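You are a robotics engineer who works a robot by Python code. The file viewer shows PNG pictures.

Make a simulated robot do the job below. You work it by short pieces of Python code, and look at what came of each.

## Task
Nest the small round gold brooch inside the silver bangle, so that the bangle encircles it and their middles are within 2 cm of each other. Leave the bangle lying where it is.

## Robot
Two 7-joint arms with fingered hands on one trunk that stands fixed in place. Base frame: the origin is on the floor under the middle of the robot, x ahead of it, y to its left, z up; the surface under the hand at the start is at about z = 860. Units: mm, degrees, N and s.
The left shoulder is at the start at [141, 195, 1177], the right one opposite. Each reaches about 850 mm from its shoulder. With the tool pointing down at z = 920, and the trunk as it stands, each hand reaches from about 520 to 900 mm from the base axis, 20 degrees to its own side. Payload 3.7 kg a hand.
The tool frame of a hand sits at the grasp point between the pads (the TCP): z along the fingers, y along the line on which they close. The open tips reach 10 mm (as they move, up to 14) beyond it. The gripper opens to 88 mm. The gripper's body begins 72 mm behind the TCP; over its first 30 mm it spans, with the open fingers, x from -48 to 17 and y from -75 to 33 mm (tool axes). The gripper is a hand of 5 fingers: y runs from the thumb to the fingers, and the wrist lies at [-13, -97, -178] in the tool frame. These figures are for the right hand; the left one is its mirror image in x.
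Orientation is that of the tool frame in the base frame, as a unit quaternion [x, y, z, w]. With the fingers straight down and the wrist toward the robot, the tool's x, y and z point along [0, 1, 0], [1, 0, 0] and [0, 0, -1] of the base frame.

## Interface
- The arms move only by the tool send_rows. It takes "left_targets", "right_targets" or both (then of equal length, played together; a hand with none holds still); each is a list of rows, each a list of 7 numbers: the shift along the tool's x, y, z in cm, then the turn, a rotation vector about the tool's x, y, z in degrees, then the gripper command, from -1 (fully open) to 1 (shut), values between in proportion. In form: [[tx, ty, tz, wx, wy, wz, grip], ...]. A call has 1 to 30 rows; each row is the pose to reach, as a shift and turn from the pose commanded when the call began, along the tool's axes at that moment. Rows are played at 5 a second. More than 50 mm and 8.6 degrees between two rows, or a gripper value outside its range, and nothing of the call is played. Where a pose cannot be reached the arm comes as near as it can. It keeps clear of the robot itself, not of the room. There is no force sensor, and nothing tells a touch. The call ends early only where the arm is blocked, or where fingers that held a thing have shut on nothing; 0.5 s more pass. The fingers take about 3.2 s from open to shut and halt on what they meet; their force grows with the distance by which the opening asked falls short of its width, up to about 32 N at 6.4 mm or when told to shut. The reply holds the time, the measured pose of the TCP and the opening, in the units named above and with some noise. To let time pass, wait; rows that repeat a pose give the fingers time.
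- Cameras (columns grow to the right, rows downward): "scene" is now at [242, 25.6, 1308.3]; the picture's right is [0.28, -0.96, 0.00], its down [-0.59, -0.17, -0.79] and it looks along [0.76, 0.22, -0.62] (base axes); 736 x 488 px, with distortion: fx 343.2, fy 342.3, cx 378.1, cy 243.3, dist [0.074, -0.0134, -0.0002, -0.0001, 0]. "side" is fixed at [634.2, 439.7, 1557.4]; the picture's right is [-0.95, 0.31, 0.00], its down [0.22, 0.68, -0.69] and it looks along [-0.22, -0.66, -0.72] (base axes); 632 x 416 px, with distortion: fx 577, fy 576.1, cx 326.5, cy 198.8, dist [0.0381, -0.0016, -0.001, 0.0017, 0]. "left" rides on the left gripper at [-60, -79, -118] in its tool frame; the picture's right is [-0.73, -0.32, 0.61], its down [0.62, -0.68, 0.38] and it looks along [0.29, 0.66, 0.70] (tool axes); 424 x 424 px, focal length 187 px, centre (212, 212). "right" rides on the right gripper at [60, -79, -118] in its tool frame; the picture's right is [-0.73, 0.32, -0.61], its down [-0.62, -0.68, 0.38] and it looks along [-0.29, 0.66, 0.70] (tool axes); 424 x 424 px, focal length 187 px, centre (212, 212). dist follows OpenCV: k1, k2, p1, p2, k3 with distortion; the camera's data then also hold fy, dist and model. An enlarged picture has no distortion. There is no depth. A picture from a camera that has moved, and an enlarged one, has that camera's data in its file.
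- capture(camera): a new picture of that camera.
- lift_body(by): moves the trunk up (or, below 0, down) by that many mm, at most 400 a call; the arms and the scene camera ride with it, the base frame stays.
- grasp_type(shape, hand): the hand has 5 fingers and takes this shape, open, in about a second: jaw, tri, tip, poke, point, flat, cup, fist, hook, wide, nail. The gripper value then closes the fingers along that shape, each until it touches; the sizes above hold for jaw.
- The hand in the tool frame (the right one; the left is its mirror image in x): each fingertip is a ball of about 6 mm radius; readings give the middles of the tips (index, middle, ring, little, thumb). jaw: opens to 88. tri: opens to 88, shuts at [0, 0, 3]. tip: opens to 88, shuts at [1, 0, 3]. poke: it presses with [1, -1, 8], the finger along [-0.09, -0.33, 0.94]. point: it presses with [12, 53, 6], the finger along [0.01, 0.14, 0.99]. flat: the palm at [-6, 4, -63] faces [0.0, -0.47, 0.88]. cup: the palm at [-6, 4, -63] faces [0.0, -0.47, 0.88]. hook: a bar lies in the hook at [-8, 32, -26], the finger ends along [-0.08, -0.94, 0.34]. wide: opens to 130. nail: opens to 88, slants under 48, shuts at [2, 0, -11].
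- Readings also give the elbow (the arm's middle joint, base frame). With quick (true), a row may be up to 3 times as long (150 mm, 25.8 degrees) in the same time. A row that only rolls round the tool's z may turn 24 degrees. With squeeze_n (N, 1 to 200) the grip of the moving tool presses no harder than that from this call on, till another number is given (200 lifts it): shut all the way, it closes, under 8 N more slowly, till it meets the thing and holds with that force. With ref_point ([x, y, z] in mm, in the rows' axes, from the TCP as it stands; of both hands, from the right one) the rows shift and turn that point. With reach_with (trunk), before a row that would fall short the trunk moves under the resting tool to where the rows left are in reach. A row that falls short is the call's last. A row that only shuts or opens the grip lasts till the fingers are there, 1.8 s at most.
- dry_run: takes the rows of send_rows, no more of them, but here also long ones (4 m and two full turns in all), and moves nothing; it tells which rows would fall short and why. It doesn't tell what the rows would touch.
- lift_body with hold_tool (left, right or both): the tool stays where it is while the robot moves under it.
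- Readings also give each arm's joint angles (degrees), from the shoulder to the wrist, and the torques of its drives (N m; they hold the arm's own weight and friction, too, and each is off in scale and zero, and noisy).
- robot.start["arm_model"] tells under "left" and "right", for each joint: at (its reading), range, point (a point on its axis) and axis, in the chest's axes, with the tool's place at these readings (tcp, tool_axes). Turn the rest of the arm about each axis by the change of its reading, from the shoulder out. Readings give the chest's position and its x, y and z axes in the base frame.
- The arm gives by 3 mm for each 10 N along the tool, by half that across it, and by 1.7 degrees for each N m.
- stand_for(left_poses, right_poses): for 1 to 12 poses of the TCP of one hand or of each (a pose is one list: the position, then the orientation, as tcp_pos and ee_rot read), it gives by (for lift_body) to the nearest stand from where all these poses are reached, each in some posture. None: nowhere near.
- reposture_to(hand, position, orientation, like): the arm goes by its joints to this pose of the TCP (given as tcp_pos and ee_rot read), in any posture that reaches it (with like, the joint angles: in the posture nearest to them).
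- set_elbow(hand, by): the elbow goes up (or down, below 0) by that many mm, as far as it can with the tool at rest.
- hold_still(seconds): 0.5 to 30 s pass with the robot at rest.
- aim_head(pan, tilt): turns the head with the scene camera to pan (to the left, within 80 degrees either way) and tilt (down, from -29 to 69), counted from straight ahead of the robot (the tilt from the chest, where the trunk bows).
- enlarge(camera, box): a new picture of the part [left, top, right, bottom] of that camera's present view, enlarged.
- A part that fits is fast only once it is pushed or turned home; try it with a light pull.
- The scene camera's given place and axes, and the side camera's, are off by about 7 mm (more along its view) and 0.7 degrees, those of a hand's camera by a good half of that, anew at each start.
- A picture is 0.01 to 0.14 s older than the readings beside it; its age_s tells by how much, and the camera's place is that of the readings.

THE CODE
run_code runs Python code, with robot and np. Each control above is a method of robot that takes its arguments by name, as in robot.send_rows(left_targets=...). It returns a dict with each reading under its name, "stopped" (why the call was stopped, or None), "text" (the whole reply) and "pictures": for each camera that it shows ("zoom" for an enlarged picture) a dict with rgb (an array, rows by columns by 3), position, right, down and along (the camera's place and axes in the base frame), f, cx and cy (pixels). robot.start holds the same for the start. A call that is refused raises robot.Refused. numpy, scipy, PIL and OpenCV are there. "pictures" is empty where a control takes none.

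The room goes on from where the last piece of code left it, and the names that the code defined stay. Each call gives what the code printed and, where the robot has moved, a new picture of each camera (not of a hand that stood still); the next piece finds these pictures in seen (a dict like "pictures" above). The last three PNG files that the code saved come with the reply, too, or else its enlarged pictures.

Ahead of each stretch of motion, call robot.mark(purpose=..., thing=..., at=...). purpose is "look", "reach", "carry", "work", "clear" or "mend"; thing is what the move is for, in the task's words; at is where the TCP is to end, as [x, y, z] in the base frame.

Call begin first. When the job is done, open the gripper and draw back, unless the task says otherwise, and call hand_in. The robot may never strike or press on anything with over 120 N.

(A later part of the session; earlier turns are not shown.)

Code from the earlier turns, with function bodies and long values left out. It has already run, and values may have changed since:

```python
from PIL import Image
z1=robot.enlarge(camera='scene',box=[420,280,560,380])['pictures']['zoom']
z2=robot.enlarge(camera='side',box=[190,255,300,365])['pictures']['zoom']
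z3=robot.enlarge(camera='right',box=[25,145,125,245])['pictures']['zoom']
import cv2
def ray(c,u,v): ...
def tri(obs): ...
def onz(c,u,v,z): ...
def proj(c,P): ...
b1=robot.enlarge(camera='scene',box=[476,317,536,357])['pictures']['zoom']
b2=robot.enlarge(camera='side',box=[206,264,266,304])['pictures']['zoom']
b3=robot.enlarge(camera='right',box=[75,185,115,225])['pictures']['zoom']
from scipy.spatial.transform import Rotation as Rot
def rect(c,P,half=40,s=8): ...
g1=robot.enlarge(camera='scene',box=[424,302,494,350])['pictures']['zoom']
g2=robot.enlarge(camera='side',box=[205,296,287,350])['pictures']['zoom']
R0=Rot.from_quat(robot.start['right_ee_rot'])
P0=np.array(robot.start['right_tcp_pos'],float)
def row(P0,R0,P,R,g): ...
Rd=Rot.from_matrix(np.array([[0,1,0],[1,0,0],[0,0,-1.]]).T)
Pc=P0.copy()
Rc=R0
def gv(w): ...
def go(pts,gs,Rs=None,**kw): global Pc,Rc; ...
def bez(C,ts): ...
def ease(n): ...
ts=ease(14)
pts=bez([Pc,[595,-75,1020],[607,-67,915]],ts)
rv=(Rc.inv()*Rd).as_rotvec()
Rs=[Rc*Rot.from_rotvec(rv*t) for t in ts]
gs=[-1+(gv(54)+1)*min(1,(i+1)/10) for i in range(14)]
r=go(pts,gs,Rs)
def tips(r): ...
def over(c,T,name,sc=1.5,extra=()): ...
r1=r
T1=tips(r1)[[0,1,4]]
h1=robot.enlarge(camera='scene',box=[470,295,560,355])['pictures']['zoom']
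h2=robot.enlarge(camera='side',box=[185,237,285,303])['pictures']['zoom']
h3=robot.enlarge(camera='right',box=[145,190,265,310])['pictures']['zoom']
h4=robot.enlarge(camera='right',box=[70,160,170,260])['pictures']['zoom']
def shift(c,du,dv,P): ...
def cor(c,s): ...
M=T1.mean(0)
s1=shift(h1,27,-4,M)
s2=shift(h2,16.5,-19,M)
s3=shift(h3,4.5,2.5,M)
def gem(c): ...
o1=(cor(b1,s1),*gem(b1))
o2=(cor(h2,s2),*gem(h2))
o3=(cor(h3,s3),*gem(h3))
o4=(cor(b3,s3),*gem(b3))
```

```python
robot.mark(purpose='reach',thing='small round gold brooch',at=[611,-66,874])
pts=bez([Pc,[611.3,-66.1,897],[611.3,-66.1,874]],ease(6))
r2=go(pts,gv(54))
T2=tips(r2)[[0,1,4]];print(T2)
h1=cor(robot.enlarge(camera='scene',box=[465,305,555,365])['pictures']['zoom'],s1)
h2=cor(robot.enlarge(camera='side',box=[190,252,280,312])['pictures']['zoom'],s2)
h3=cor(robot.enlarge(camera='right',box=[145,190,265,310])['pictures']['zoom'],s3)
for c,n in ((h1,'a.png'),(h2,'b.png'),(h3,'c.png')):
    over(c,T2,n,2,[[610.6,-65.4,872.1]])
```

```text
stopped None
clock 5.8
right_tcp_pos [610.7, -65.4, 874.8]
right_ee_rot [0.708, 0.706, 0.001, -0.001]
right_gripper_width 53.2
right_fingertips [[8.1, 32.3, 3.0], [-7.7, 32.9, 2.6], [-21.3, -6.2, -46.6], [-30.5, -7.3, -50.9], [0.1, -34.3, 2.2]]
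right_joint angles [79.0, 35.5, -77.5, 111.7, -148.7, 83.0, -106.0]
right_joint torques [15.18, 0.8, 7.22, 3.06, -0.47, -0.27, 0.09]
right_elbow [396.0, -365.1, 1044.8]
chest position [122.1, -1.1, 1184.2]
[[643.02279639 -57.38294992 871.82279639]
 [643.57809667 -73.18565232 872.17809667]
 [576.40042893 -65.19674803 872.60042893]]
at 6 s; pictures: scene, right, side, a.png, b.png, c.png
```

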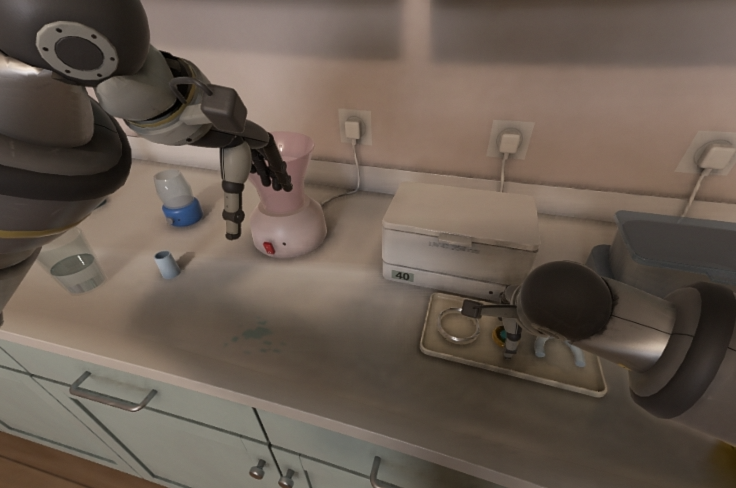

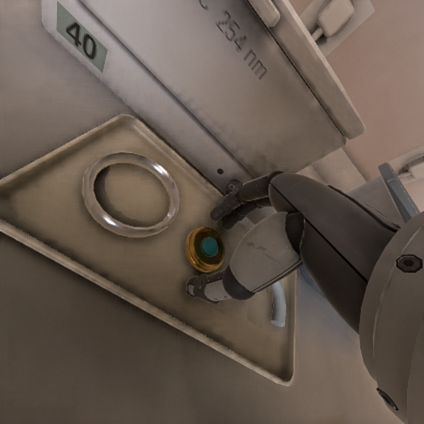

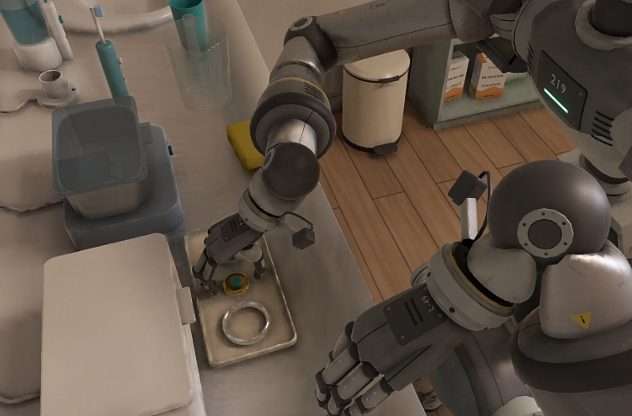

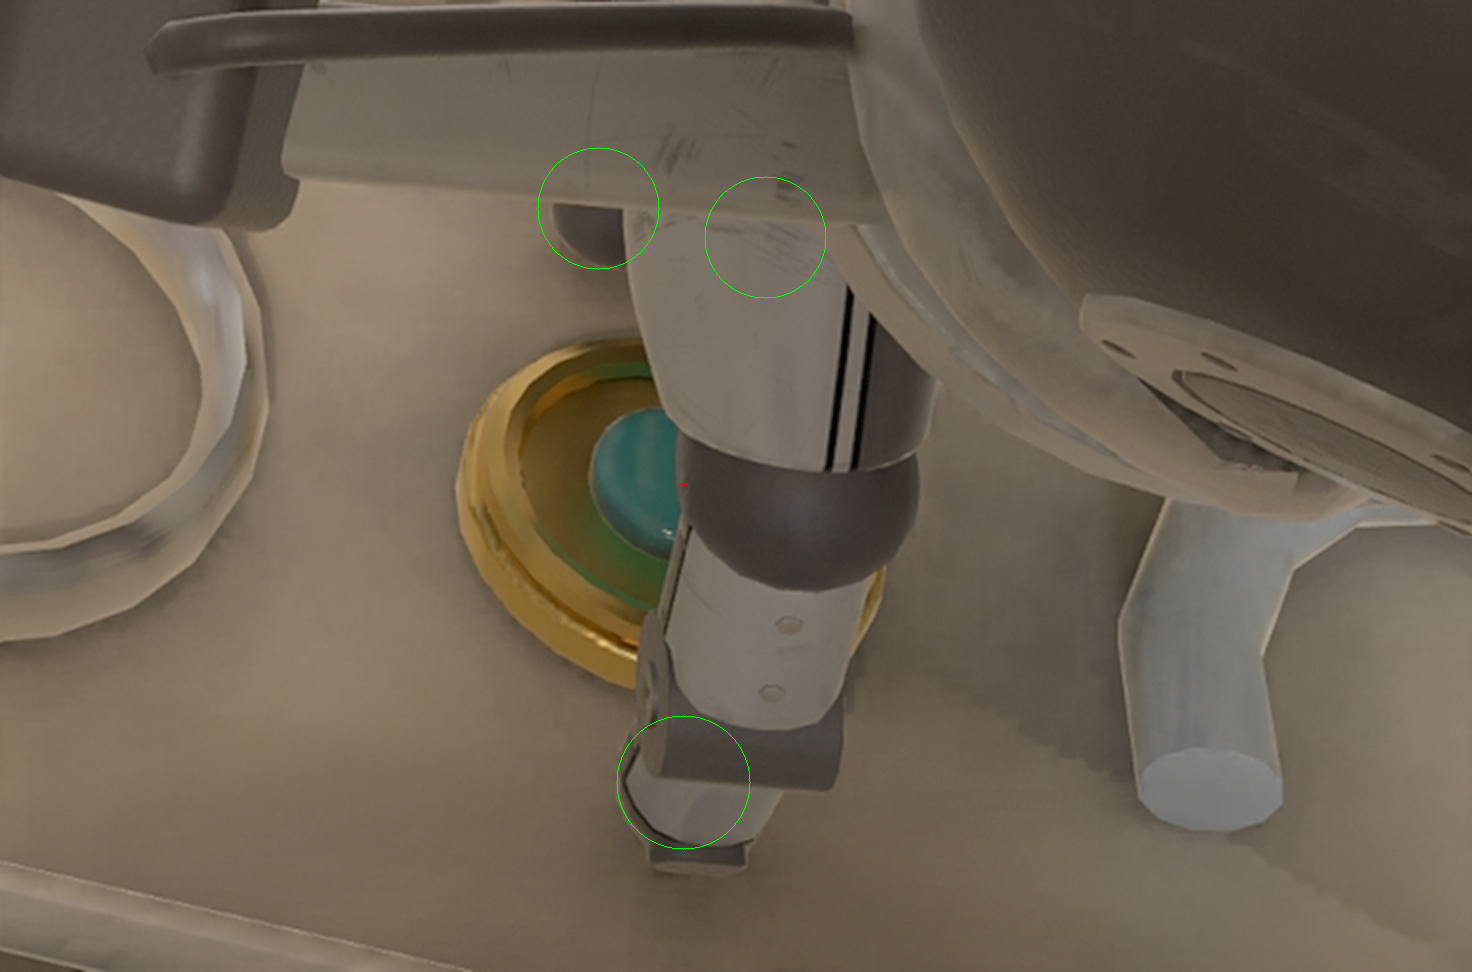

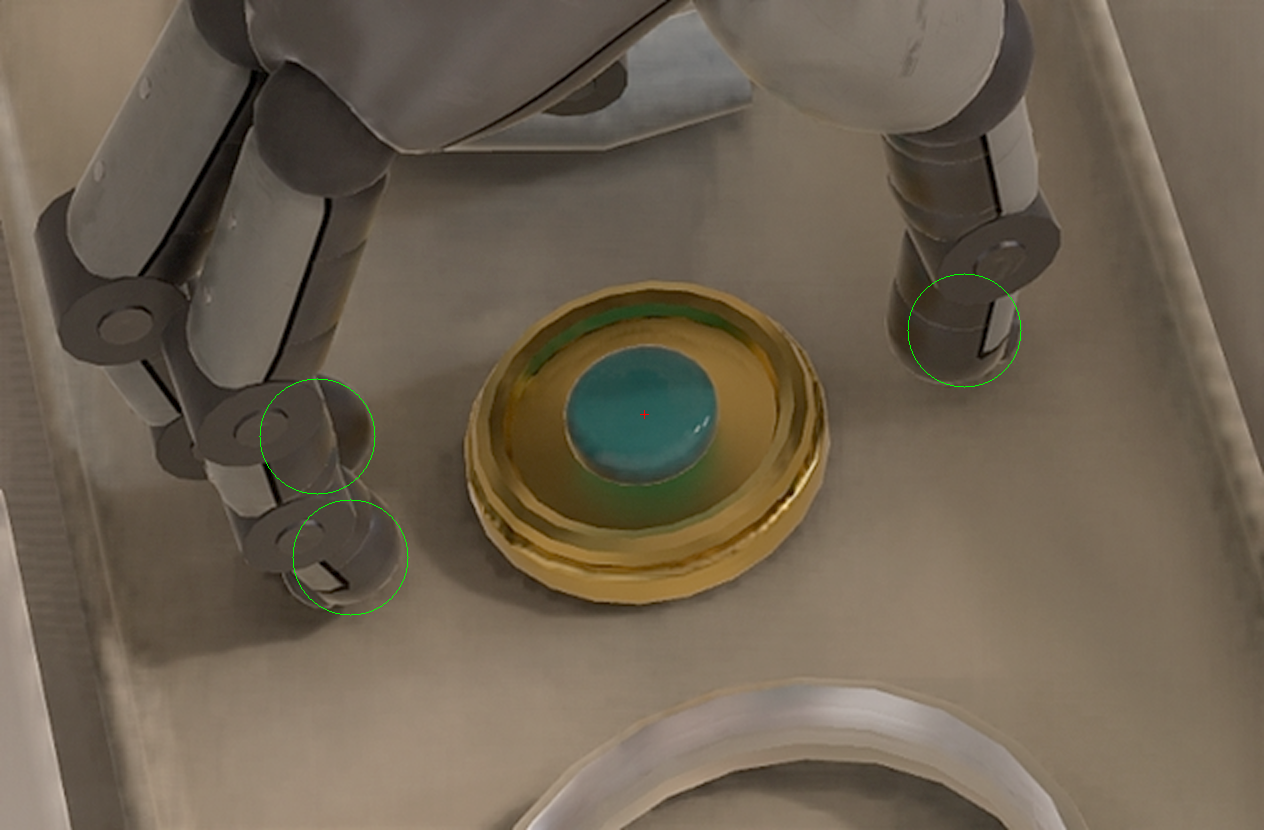

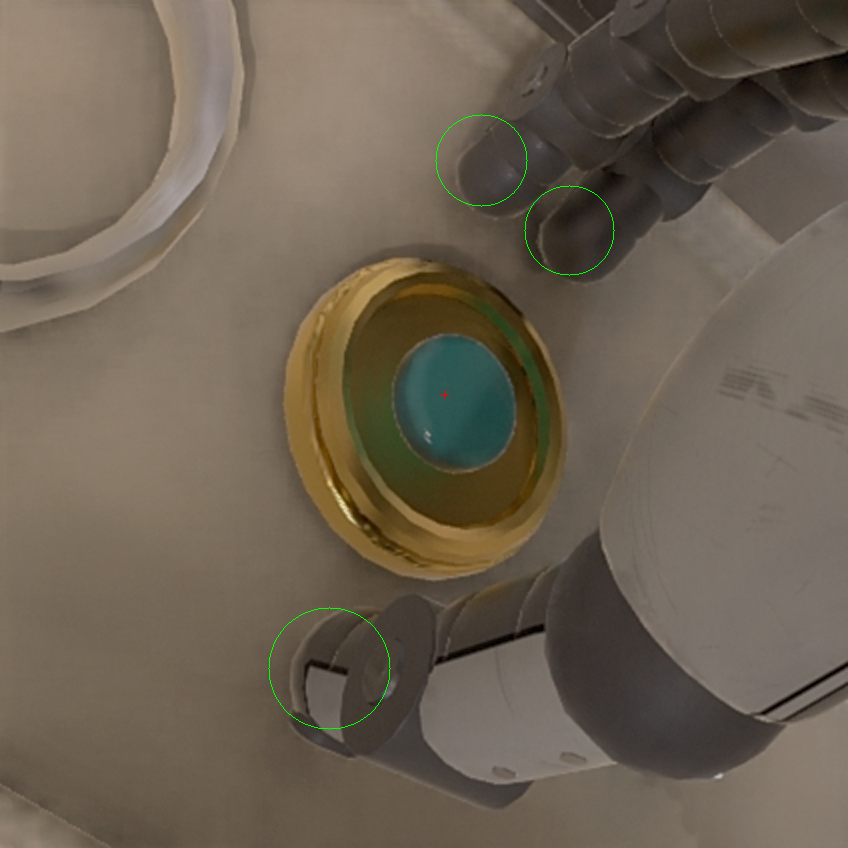

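```python
for rr,c in ((robot.start,z3),(r1,h4),(r2,cor(h3,-s3)),(r2,seen['right'])):
    R=Rot.from_quat(rr['right_ee_rot'])
    print(c['position'],R.inv().apply(c['position']-np.array(rr['right_tcp_pos'])).round(2),c['right'],c['along'],c['cx'],c['cy'])
for i in range(3):
    c=robot.capture(camera='right');print(c.get('right_tcp_pos'),c['pictures']['right']['position'],c['pictures']['right']['along'])
print(c['text'])
q=robot.enlarge(camera='left',box=[354,90,424,160])
```

```text
[ 436.7 -133.2 1251.3] [  58.57  -81.37 -117.  ] [ 0.3214 -0.7275  0.6062] [ 0.6571 -0.2895 -0.696 ] 792.9 284.1
[ 524.7   -5.4 1031.5] [  60.93  -81.74 -116.3 ] [ 0.3217 -0.7269  0.6067] [ 0.6558 -0.2912 -0.6965] 602.1 220.5
[529.8  -7.  992.6] [  58.5   -81.07 -117.63] [ 0.3219 -0.7275  0.6059] [ 0.6546 -0.2913 -0.6975] 236.7 77.7
[529.8  -7.  992.6] [  58.5   -81.07 -117.63] [ 0.3219 -0.7275  0.6059] [ 0.6546 -0.2913 -0.6975] 212.0 212.0
None [529.8  -7.  992.6] [ 0.6546 -0.2913 -0.6975]
None [529.8  -7.  992.6] [ 0.6546 -0.2913 -0.6975]
None [529.8  -7.  992.6] [ 0.6546 -0.2913 -0.6975]
taken
at 6 s; pictures: 033_zoom.png
```

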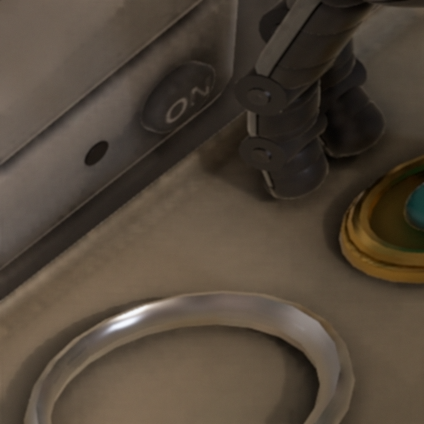

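```python
Pg=np.array([611.2,-64.8,873.2])
r3=go([Pg,Pg,Pg],[gv(46),1,1],squeeze_n=5)
T3=tips(r3)[[0,1,4]];print(T3)
h2=cor(robot.enlarge(camera='side',box=[190,252,280,312])['pictures']['zoom'],s2)
h3=cor(robot.enlarge(camera='right',box=[145,190,265,310])['pictures']['zoom'],s3)
print(gem(h2),gem(h3))
```

```text
stopped None
clock 8.3
right_tcp_pos [610.1, -65.3, 873.0]
right_ee_rot [0.708, 0.706, 0.0, 0.0]
right_gripper_width 24.7
right_fingertips [[7.0, 16.1, 3.2], [-6.8, 18.1, 3.3], [-21.6, -5.8, -50.4], [-30.0, -6.1, -56.0], [0.2, -21.0, 3.2]]
right_joint angles [79.0, 35.4, -77.5, 111.7, -148.8, 83.0, -106.0]
right_joint torques [14.72, 0.59, 6.72, 2.86, -0.21, -0.18, 0.08]
right_elbow [394.2, -362.9, 1040.7]
chest position [121.9, -1.1, 1184.2]
[[626.21973752 -58.34557247 869.8       ]
 [628.18069141 -72.15117495 869.7       ]
 [589.10064979 -65.04059498 869.8       ]]
(333.4458312988281, 210.46011352539062) (222.63108825683594, 203.07630920410156)
at 8 s; pictures: scene, right, side, 035_zoom.png, 036_zoom.png
```

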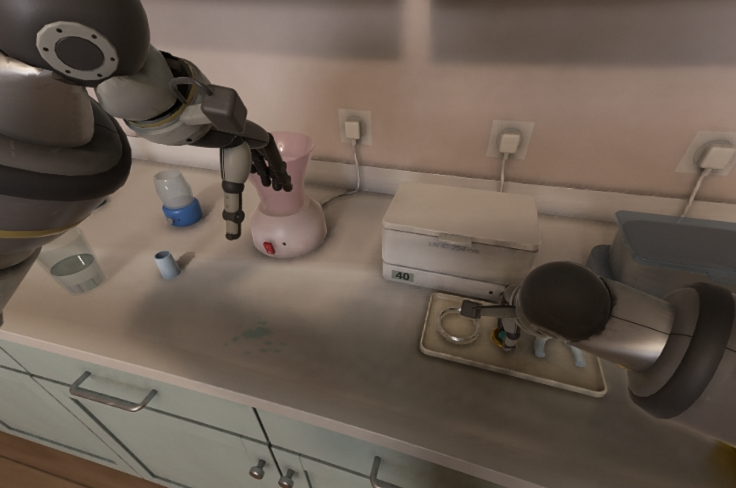

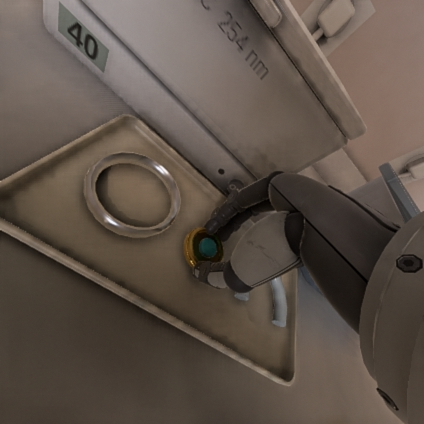

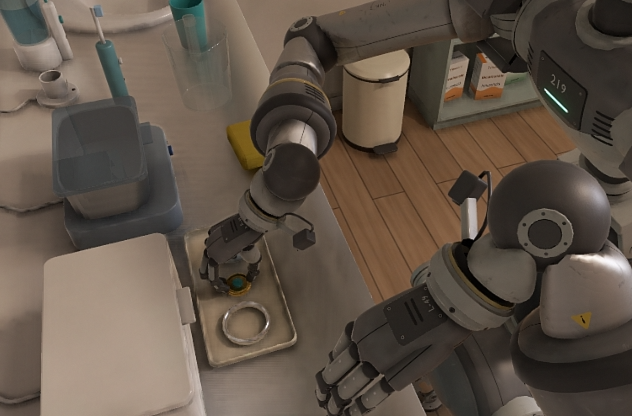

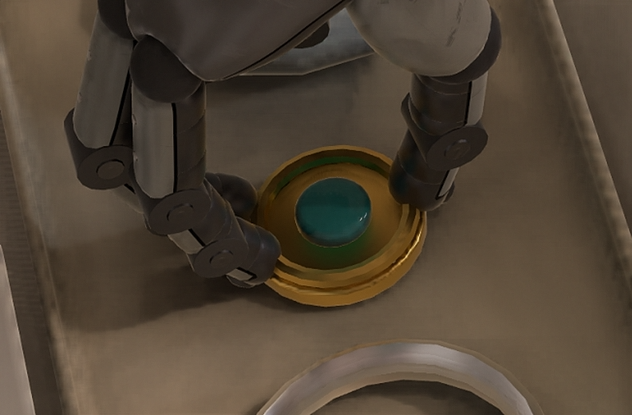

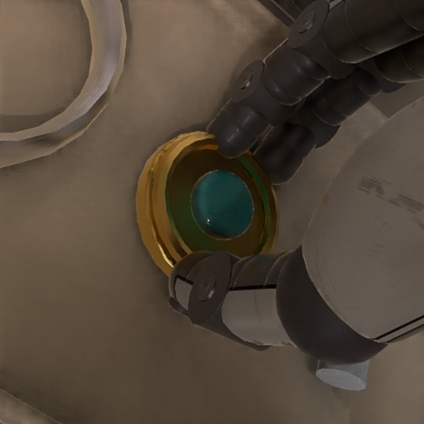

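```python
k1=cor(robot.enlarge(camera='scene',box=[476,317,536,357])['pictures']['zoom'],s1)
k2=cor(robot.enlarge(camera='side',box=[206,264,266,304])['pictures']['zoom'],s2)
k3=cor(robot.enlarge(camera='right',box=[172,212,248,288])['pictures']['zoom'],s3)
k4=robot.enlarge(camera='left',box=[384,100,424,140])['pictures']['zoom']
def br(c,sc=1.5):
    im=cv2.resize(np.ascontiguousarray(c['rgb']),None,fx=sc,fy=sc,interpolation=cv2.INTER_CUBIC)
    return (255*(im/255.)**0.6).astype(np.uint8)
Image.fromarray(br(k1)).save('a.png');Image.fromarray(br(k2,2)).save('b.png');Image.fromarray(np.hstack([br(k3,1.8),br(k4,1.8)])).save('c.png')
```

```text
at 8 s; pictures: a.png, b.png, c.png
```

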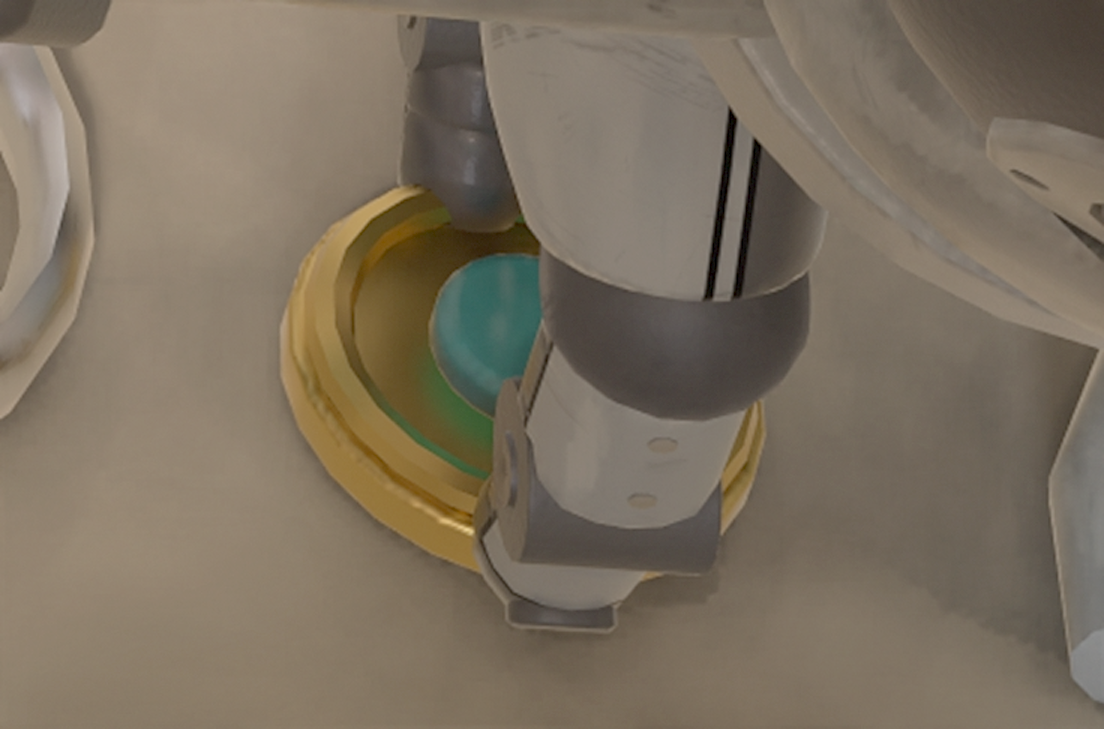

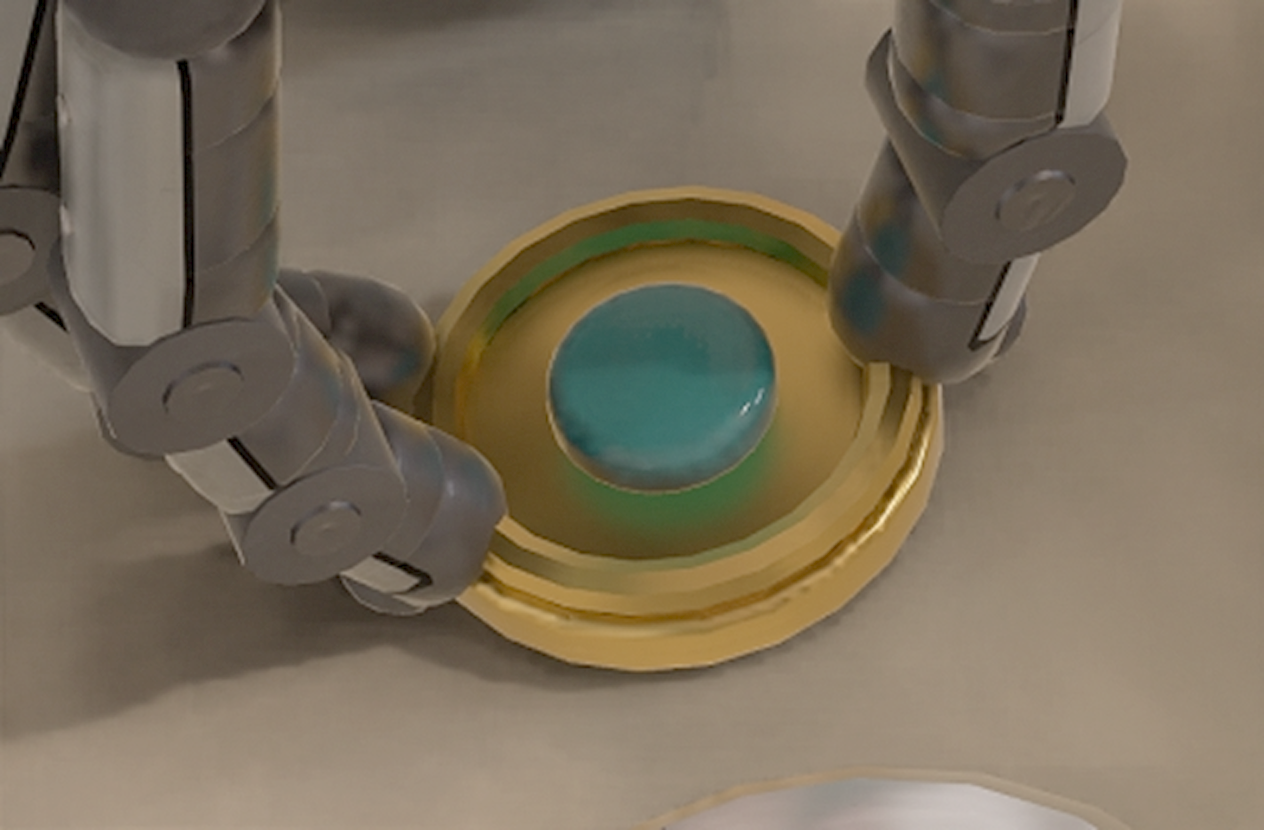

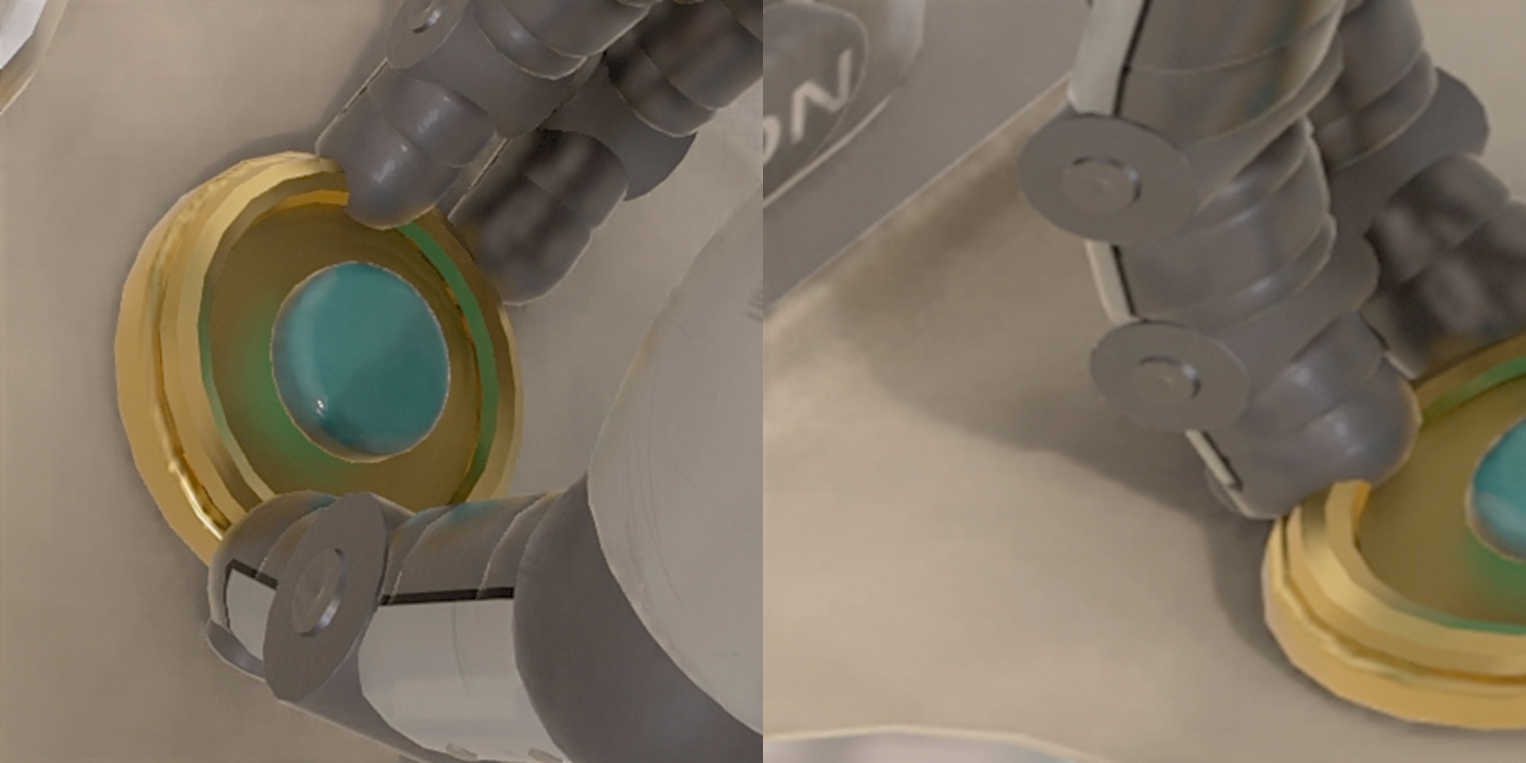

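```python
G_=[(k1,533/1.5,341/1.5),(k2,662/2,387/2),(k3,360/1.8,362/1.8)]
I_=[(k1,470/1.5,162/1.5),(k2,425/2,515/2),(k3,385/1.8,168/1.8)]
M_=[None,(k2,357/2,350/2),(k3,510/1.8,243/1.8)]
Th=[(k1,560/1.5,520/1.5),(k2,918/2,297/2),(k3,295/1.8,575/1.8)]
for idx in ((0,1,2),(0,1),(1,2)):
    g=tri([G_[i] for i in idx]);print(idx,'gem',g)
    for n,o in (('index',I_),('mid',M_),('thumb',Th)):
        if all(o[i] is not None for i in idx):
            t=tri([o[i] for i in idx]);print('  ',n,t,(t[0]-g[0]).round(1))
```

```text
(0, 1, 2) gem (array([608.7, -63.8, 872.6]), [0.9, 0.5, 1.3])
   index (array([626.4, -58.7, 872.4]), [0.8, 0.7, 1.4]) [17.7  5.1 -0.2]
   thumb (array([590.3, -65.6, 873. ]), [0.5, 0.6, 1.1]) [-18.4  -1.8   0.4]
(0, 1) gem (array([608.6, -63.5, 871.9]), [0.2, 0.2])
   index (array([626.4, -58.1, 871.9]), [0.1, 0.1]) [17.8  5.4  0. ]
   thumb (array([590.1, -65.3, 872.5]), [0.0, 0.0]) [-18.5  -1.8   0.6]
(1, 2) gem (array([608.9, -64. , 872.9]), [0.9, 0.9])
   index (array([626.7, -59.3, 872.1]), [1.0, 1.0]) [17.8  4.7 -0.8]
   mid (array([628.3, -73.2, 873.3]), [0.7, 0.7]) [19.4 -9.2  0.4]
   thumb (array([590.4, -65.7, 873.2]), [0.9, 0.9]) [-18.5  -1.7   0.3]
at 8 s; pictures: none, as the robot has not moved
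```

```python
robot.mark(purpose='carry',thing='small round gold brooch',at=[612,4,884])
r4=go([Pg+[0,0,3],Pg+[0,0,8]],1)
T4=tips(r4)[[0,1,4]];print(T4)
k1=cor(robot.enlarge(camera='scene',box=[476,317,536,357])['pictures']['zoom'],s1)
k2=cor(robot.enlarge(camera='side',box=[206,264,266,304])['pictures']['zoom'],s2)
k3=cor(robot.enlarge(camera='right',box=[172,212,248,288])['pictures']['zoom'],s3)
k4=robot.enlarge(camera='left',box=[384,100,424,140])['pictures']['zoom']
Image.fromarray(br(k1)).save('a.png');Image.fromarray(br(k2,2)).save('b.png');Image.fromarray(np.hstack([br(k3,1.8),br(k4,1.8)])).save('c.png')
```

```text
stopped None
clock 9.2
right_tcp_pos [610.0, -65.1, 880.3]
right_ee_rot [0.708, 0.706, 0.0, -0.001]
right_gripper_width 19.2
right_fingertips [[6.5, 11.3, 2.2], [-6.8, 13.3, 1.9], [-20.6, -4.0, -53.4], [-30.8, -6.0, -57.2], [1.0, -14.7, 2.0]]
right_joint angles [79.6, 35.2, -77.2, 112.0, -148.1, 83.8, -106.1]
right_joint torques [16.04, 0.15, 7.39, 3.26, -0.4, -0.12, 0.13]
right_elbow [399.1, -362.8, 1047.2]
chest position [122.7, -0.2, 1182.1]
[[621.31523015 -58.62887103 878.09317956]
 [623.27800692 -71.93488513 878.3715609 ]
 [595.30007852 -64.05560283 878.32223785]]
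at 10 s; pictures: scene, right, side, a.png, b.png, c.png
```

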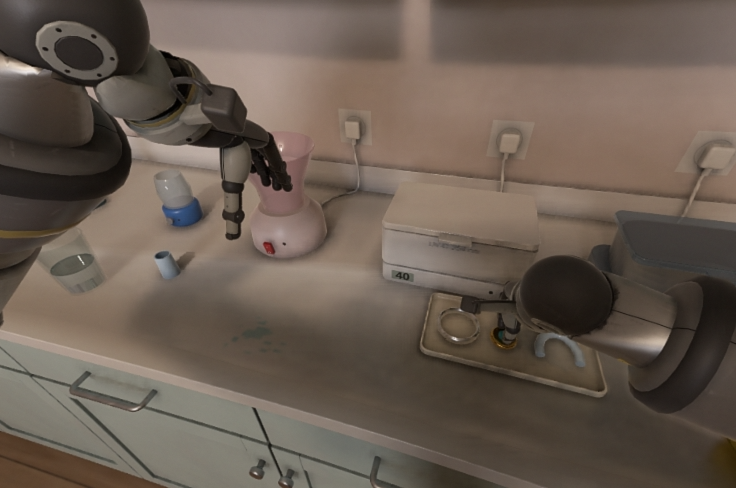

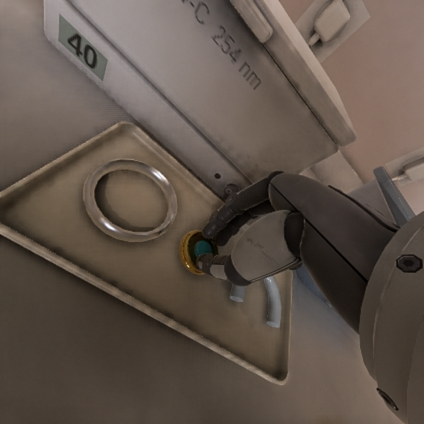

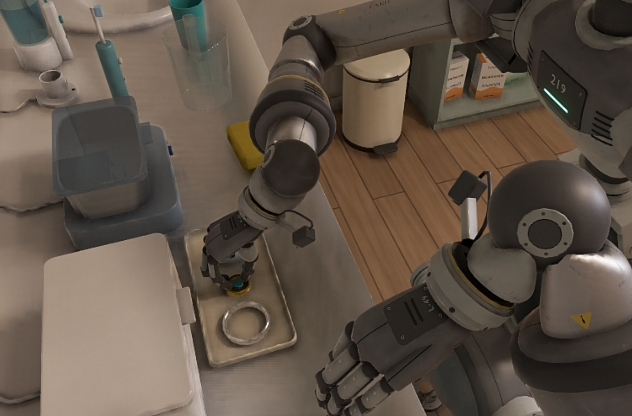

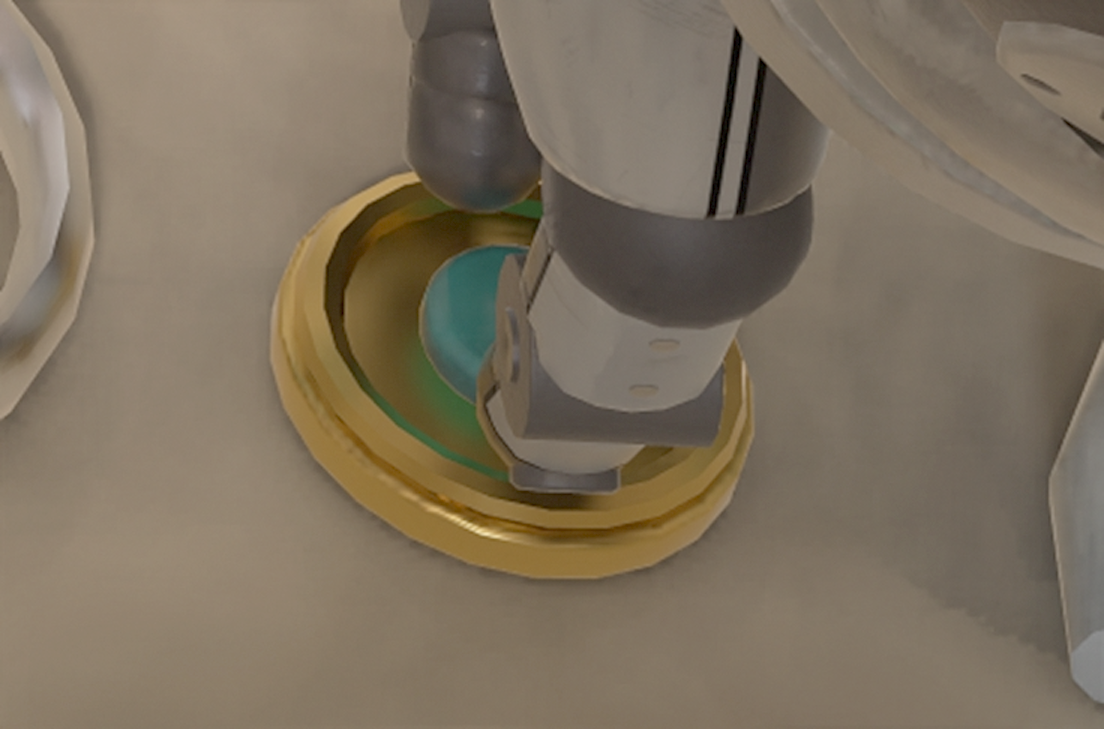

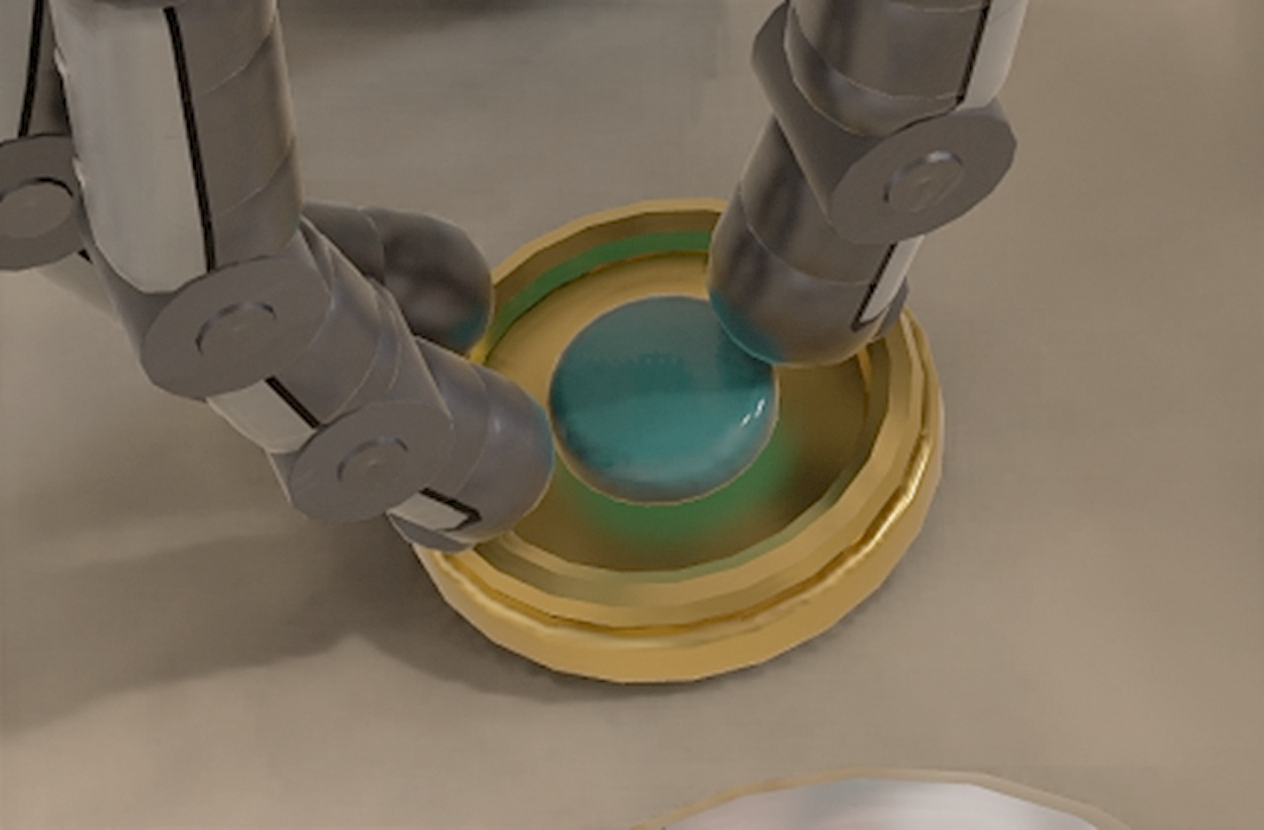

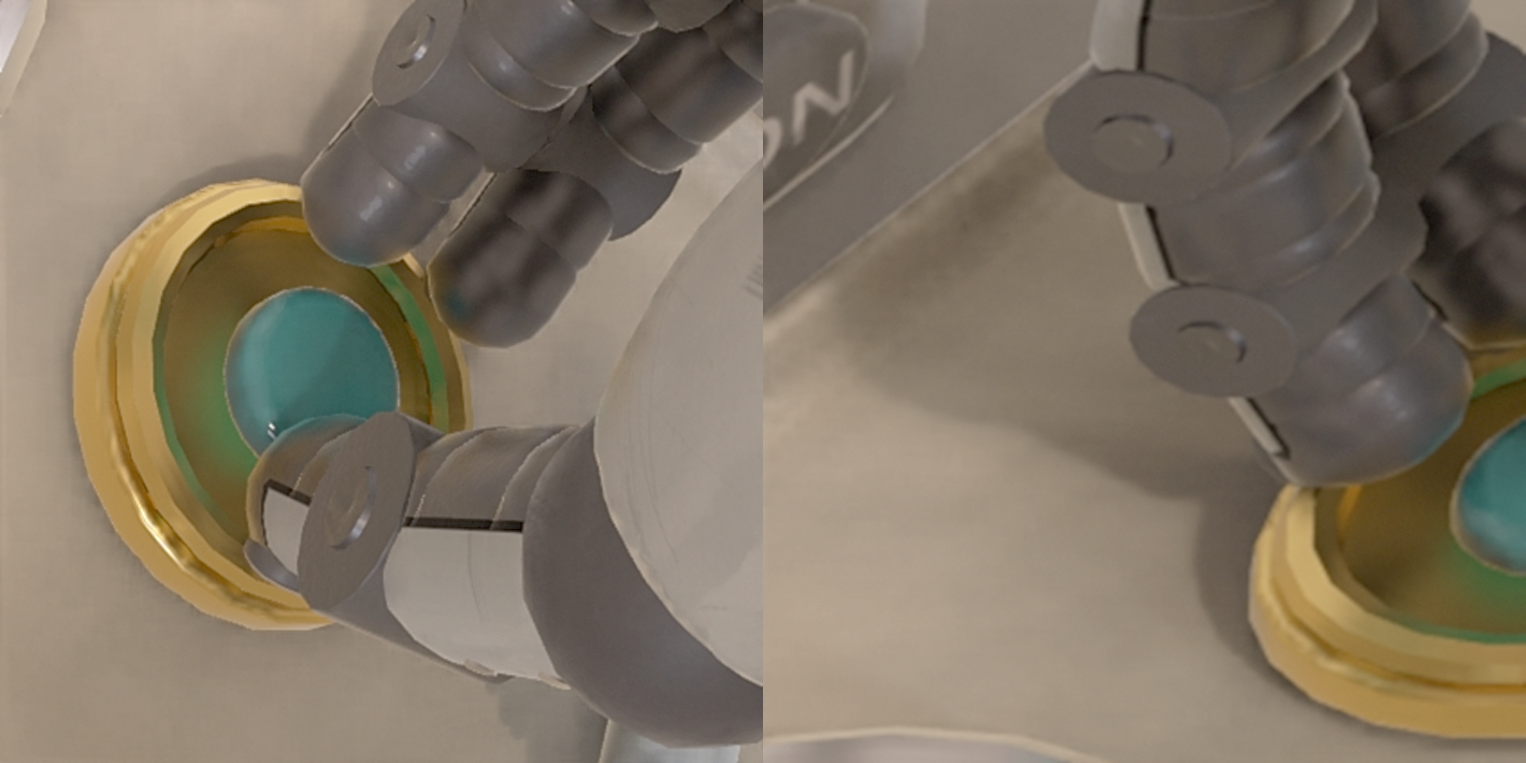

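```python
robot.mark(purpose='mend',thing='small round gold brooch',at=[608,-65,895])
Pu=np.array([609.3,-64.8,895])
r5=go(bez([Pc,Pu],[0.2,0.65,1]),[gv(30),gv(36),gv(42)])
r5=robot.grasp_type(shape='nail',hand='right')
print(r5['text'])
```

```text
stopped None
clock 10.7
right_tcp_pos [609.0, -64.7, 894.6]
right_ee_rot [0.708, 0.706, 0.0, 0.0]
right_gripper_width 34.2
right_fingertips [[6.9, 24.7, 4.5], [-7.1, 26.2, 4.2], [-21.0, -6.0, -47.7], [-31.3, -7.4, -52.5], [-0.1, -26.0, 2.7]]
right_joint angles [80.8, 35.5, -76.5, 113.2, -146.7, 85.3, -106.2]
right_joint torques [15.64, 0.65, 7.39, 2.83, -0.45, -0.28, 0.08]
right_elbow [399.5, -366.5, 1052.3]
chest position [122.7, -0.2, 1182.2]
clock: 11.7
left_tcp_pos: [519.8, 237.0, 1102.6]
left_ee_rot: [0.707, 0.707, 0.0, 0.0]
left_gripper_width: 87.7
left_shape: jaw
left_fingertips: [[-5.2, 48.9, 1.8], [9.4, 49.9, 3.0], [23.0, 50.1, -0.8], [35.4, 46.7, -15.6], [0.7, -49.7, 1.0]]
left_joint angles: [69.1, 50.7, -18.4, 134.2, 60.7, -115.2, 48.9]
left_joint torques: [11.68, 5.05, 5.18, -0.12, -0.31, 0.28, 0.01]
left_elbow: [327.6, 446.2, 1061.2]
right_tcp_pos: [609.0, -64.7, 894.4]
right_ee_rot: [0.708, 0.706, 0.0, 0.0]
right_gripper_width: 75.6
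right_shape: nail
right_fingertips: [[1.2, 48.8, 1.8], [-7.0, -2.3, -37.2], [-21.0, -6.0, -47.7], [-31.3, -7.4, -52.5], [-0.2, -48.4, 1.9]]
right_joint angles: [80.8, 35.4, -76.5, 113.2, -146.7, 85.3, -106.2]
right_joint torques: [15.49, 0.21, 7.34, 2.9, -0.42, -0.22, 0.08]
right_elbow: [399.5, -366.5, 1052.3]
trunk travel left (down, up): [-198.0, 217.0]
chest position: [122.7, -0.2, 1182.2]
chest axes: [[0.9518, 0.0, -0.3066], [0.0, 1.0, 0.0], [0.3066, 0.0, 0.9518]]
head pan, tilt: [16.1, 38.1]
at 12 s; pictures: scene, right, side
```

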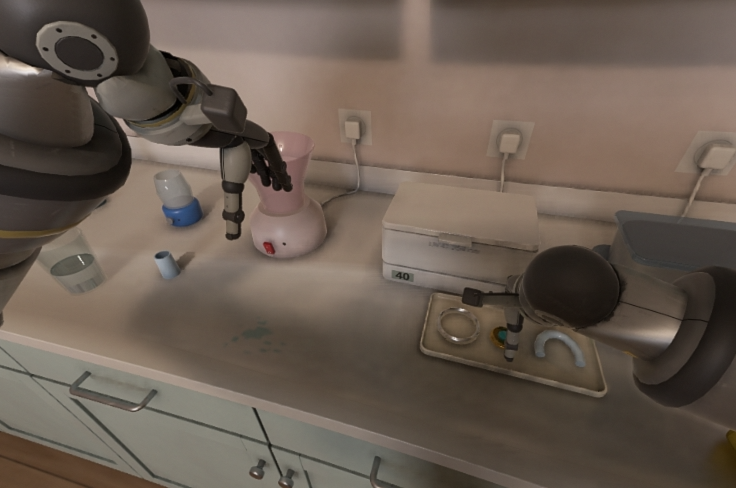

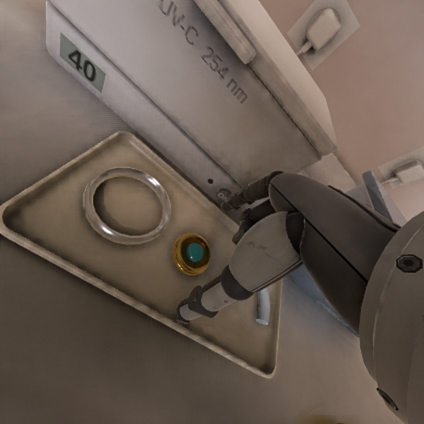

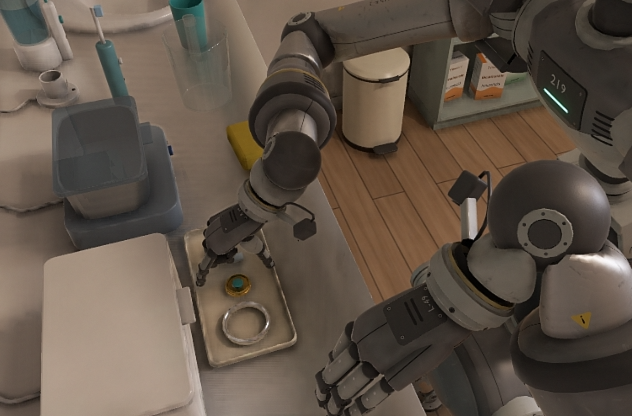

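```python
k2=cor(robot.enlarge(camera='side',box=[206,264,266,304])['pictures']['zoom'],s2)
k3=robot.enlarge(camera='right',box=[152,212,232,292])['pictures']['zoom']
print(onz(k2,*gem(k2),872),onz(k3,*gem(k3),872),tri([(k2,*gem(k2)),(k3,*gem(k3))]))
robot.mark(purpose='reach',thing='small round gold brooch',at=[608,-64,868])
Pn=np.array([608.6,-64.6,881])
ts=ease(8)
r6=go(bez([Pc,Pn],ts),[-1+(gv(47)+1)*min(1,(i+1)/6) for i in range(8)],squeeze_n=10)
T6=tips(r6)[[0,4]];print(T6)
h1=cor(robot.enlarge(camera='scene',box=[465,305,555,365])['pictures']['zoom'],s1)
h2=cor(robot.enlarge(camera='side',box=[190,247,280,307])['pictures']['zoom'],s2)
h3=robot.enlarge(camera='right',box=[155,190,275,310])['pictures']['zoom']
for c,n in ((h1,'a.png'),(h2,'b.png'),(h3,'c.png')):
    over(c,T6,n,2,[[608,-63.5,872.1]])
```

```text
[608.54206839 -62.958777   872.        ] [610.24397825 -66.04985399 872.        ] (array([609.1, -64.5, 872.3]), [1.5, 1.5])
stopped None
clock 17.5
right_tcp_pos [605.7, -65.0, 881.5]
right_ee_rot [0.708, 0.706, 0.0, 0.0]
right_gripper_width 45.7
right_fingertips [[-0.4, 29.0, -9.9], [-6.6, -2.8, -38.5], [-21.0, -6.3, -46.3], [-31.3, -7.4, -52.5], [-0.1, -28.8, -10.6]]
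right_joint angles [79.6, 35.5, -77.3, 112.7, -148.2, 84.1, -105.7]
right_joint torques [15.3, 0.11, 7.34, 3.06, -0.42, -0.18, 0.08]
right_elbow [398.4, -362.3, 1045.3]
chest position [122.7, -0.2, 1182.2]
[[634.69875243 -65.48203501 891.4       ]
 [576.89983235 -65.01852876 892.1       ]]
at 18 s; pictures: scene, right, side, a.png, b.png, c.png
```

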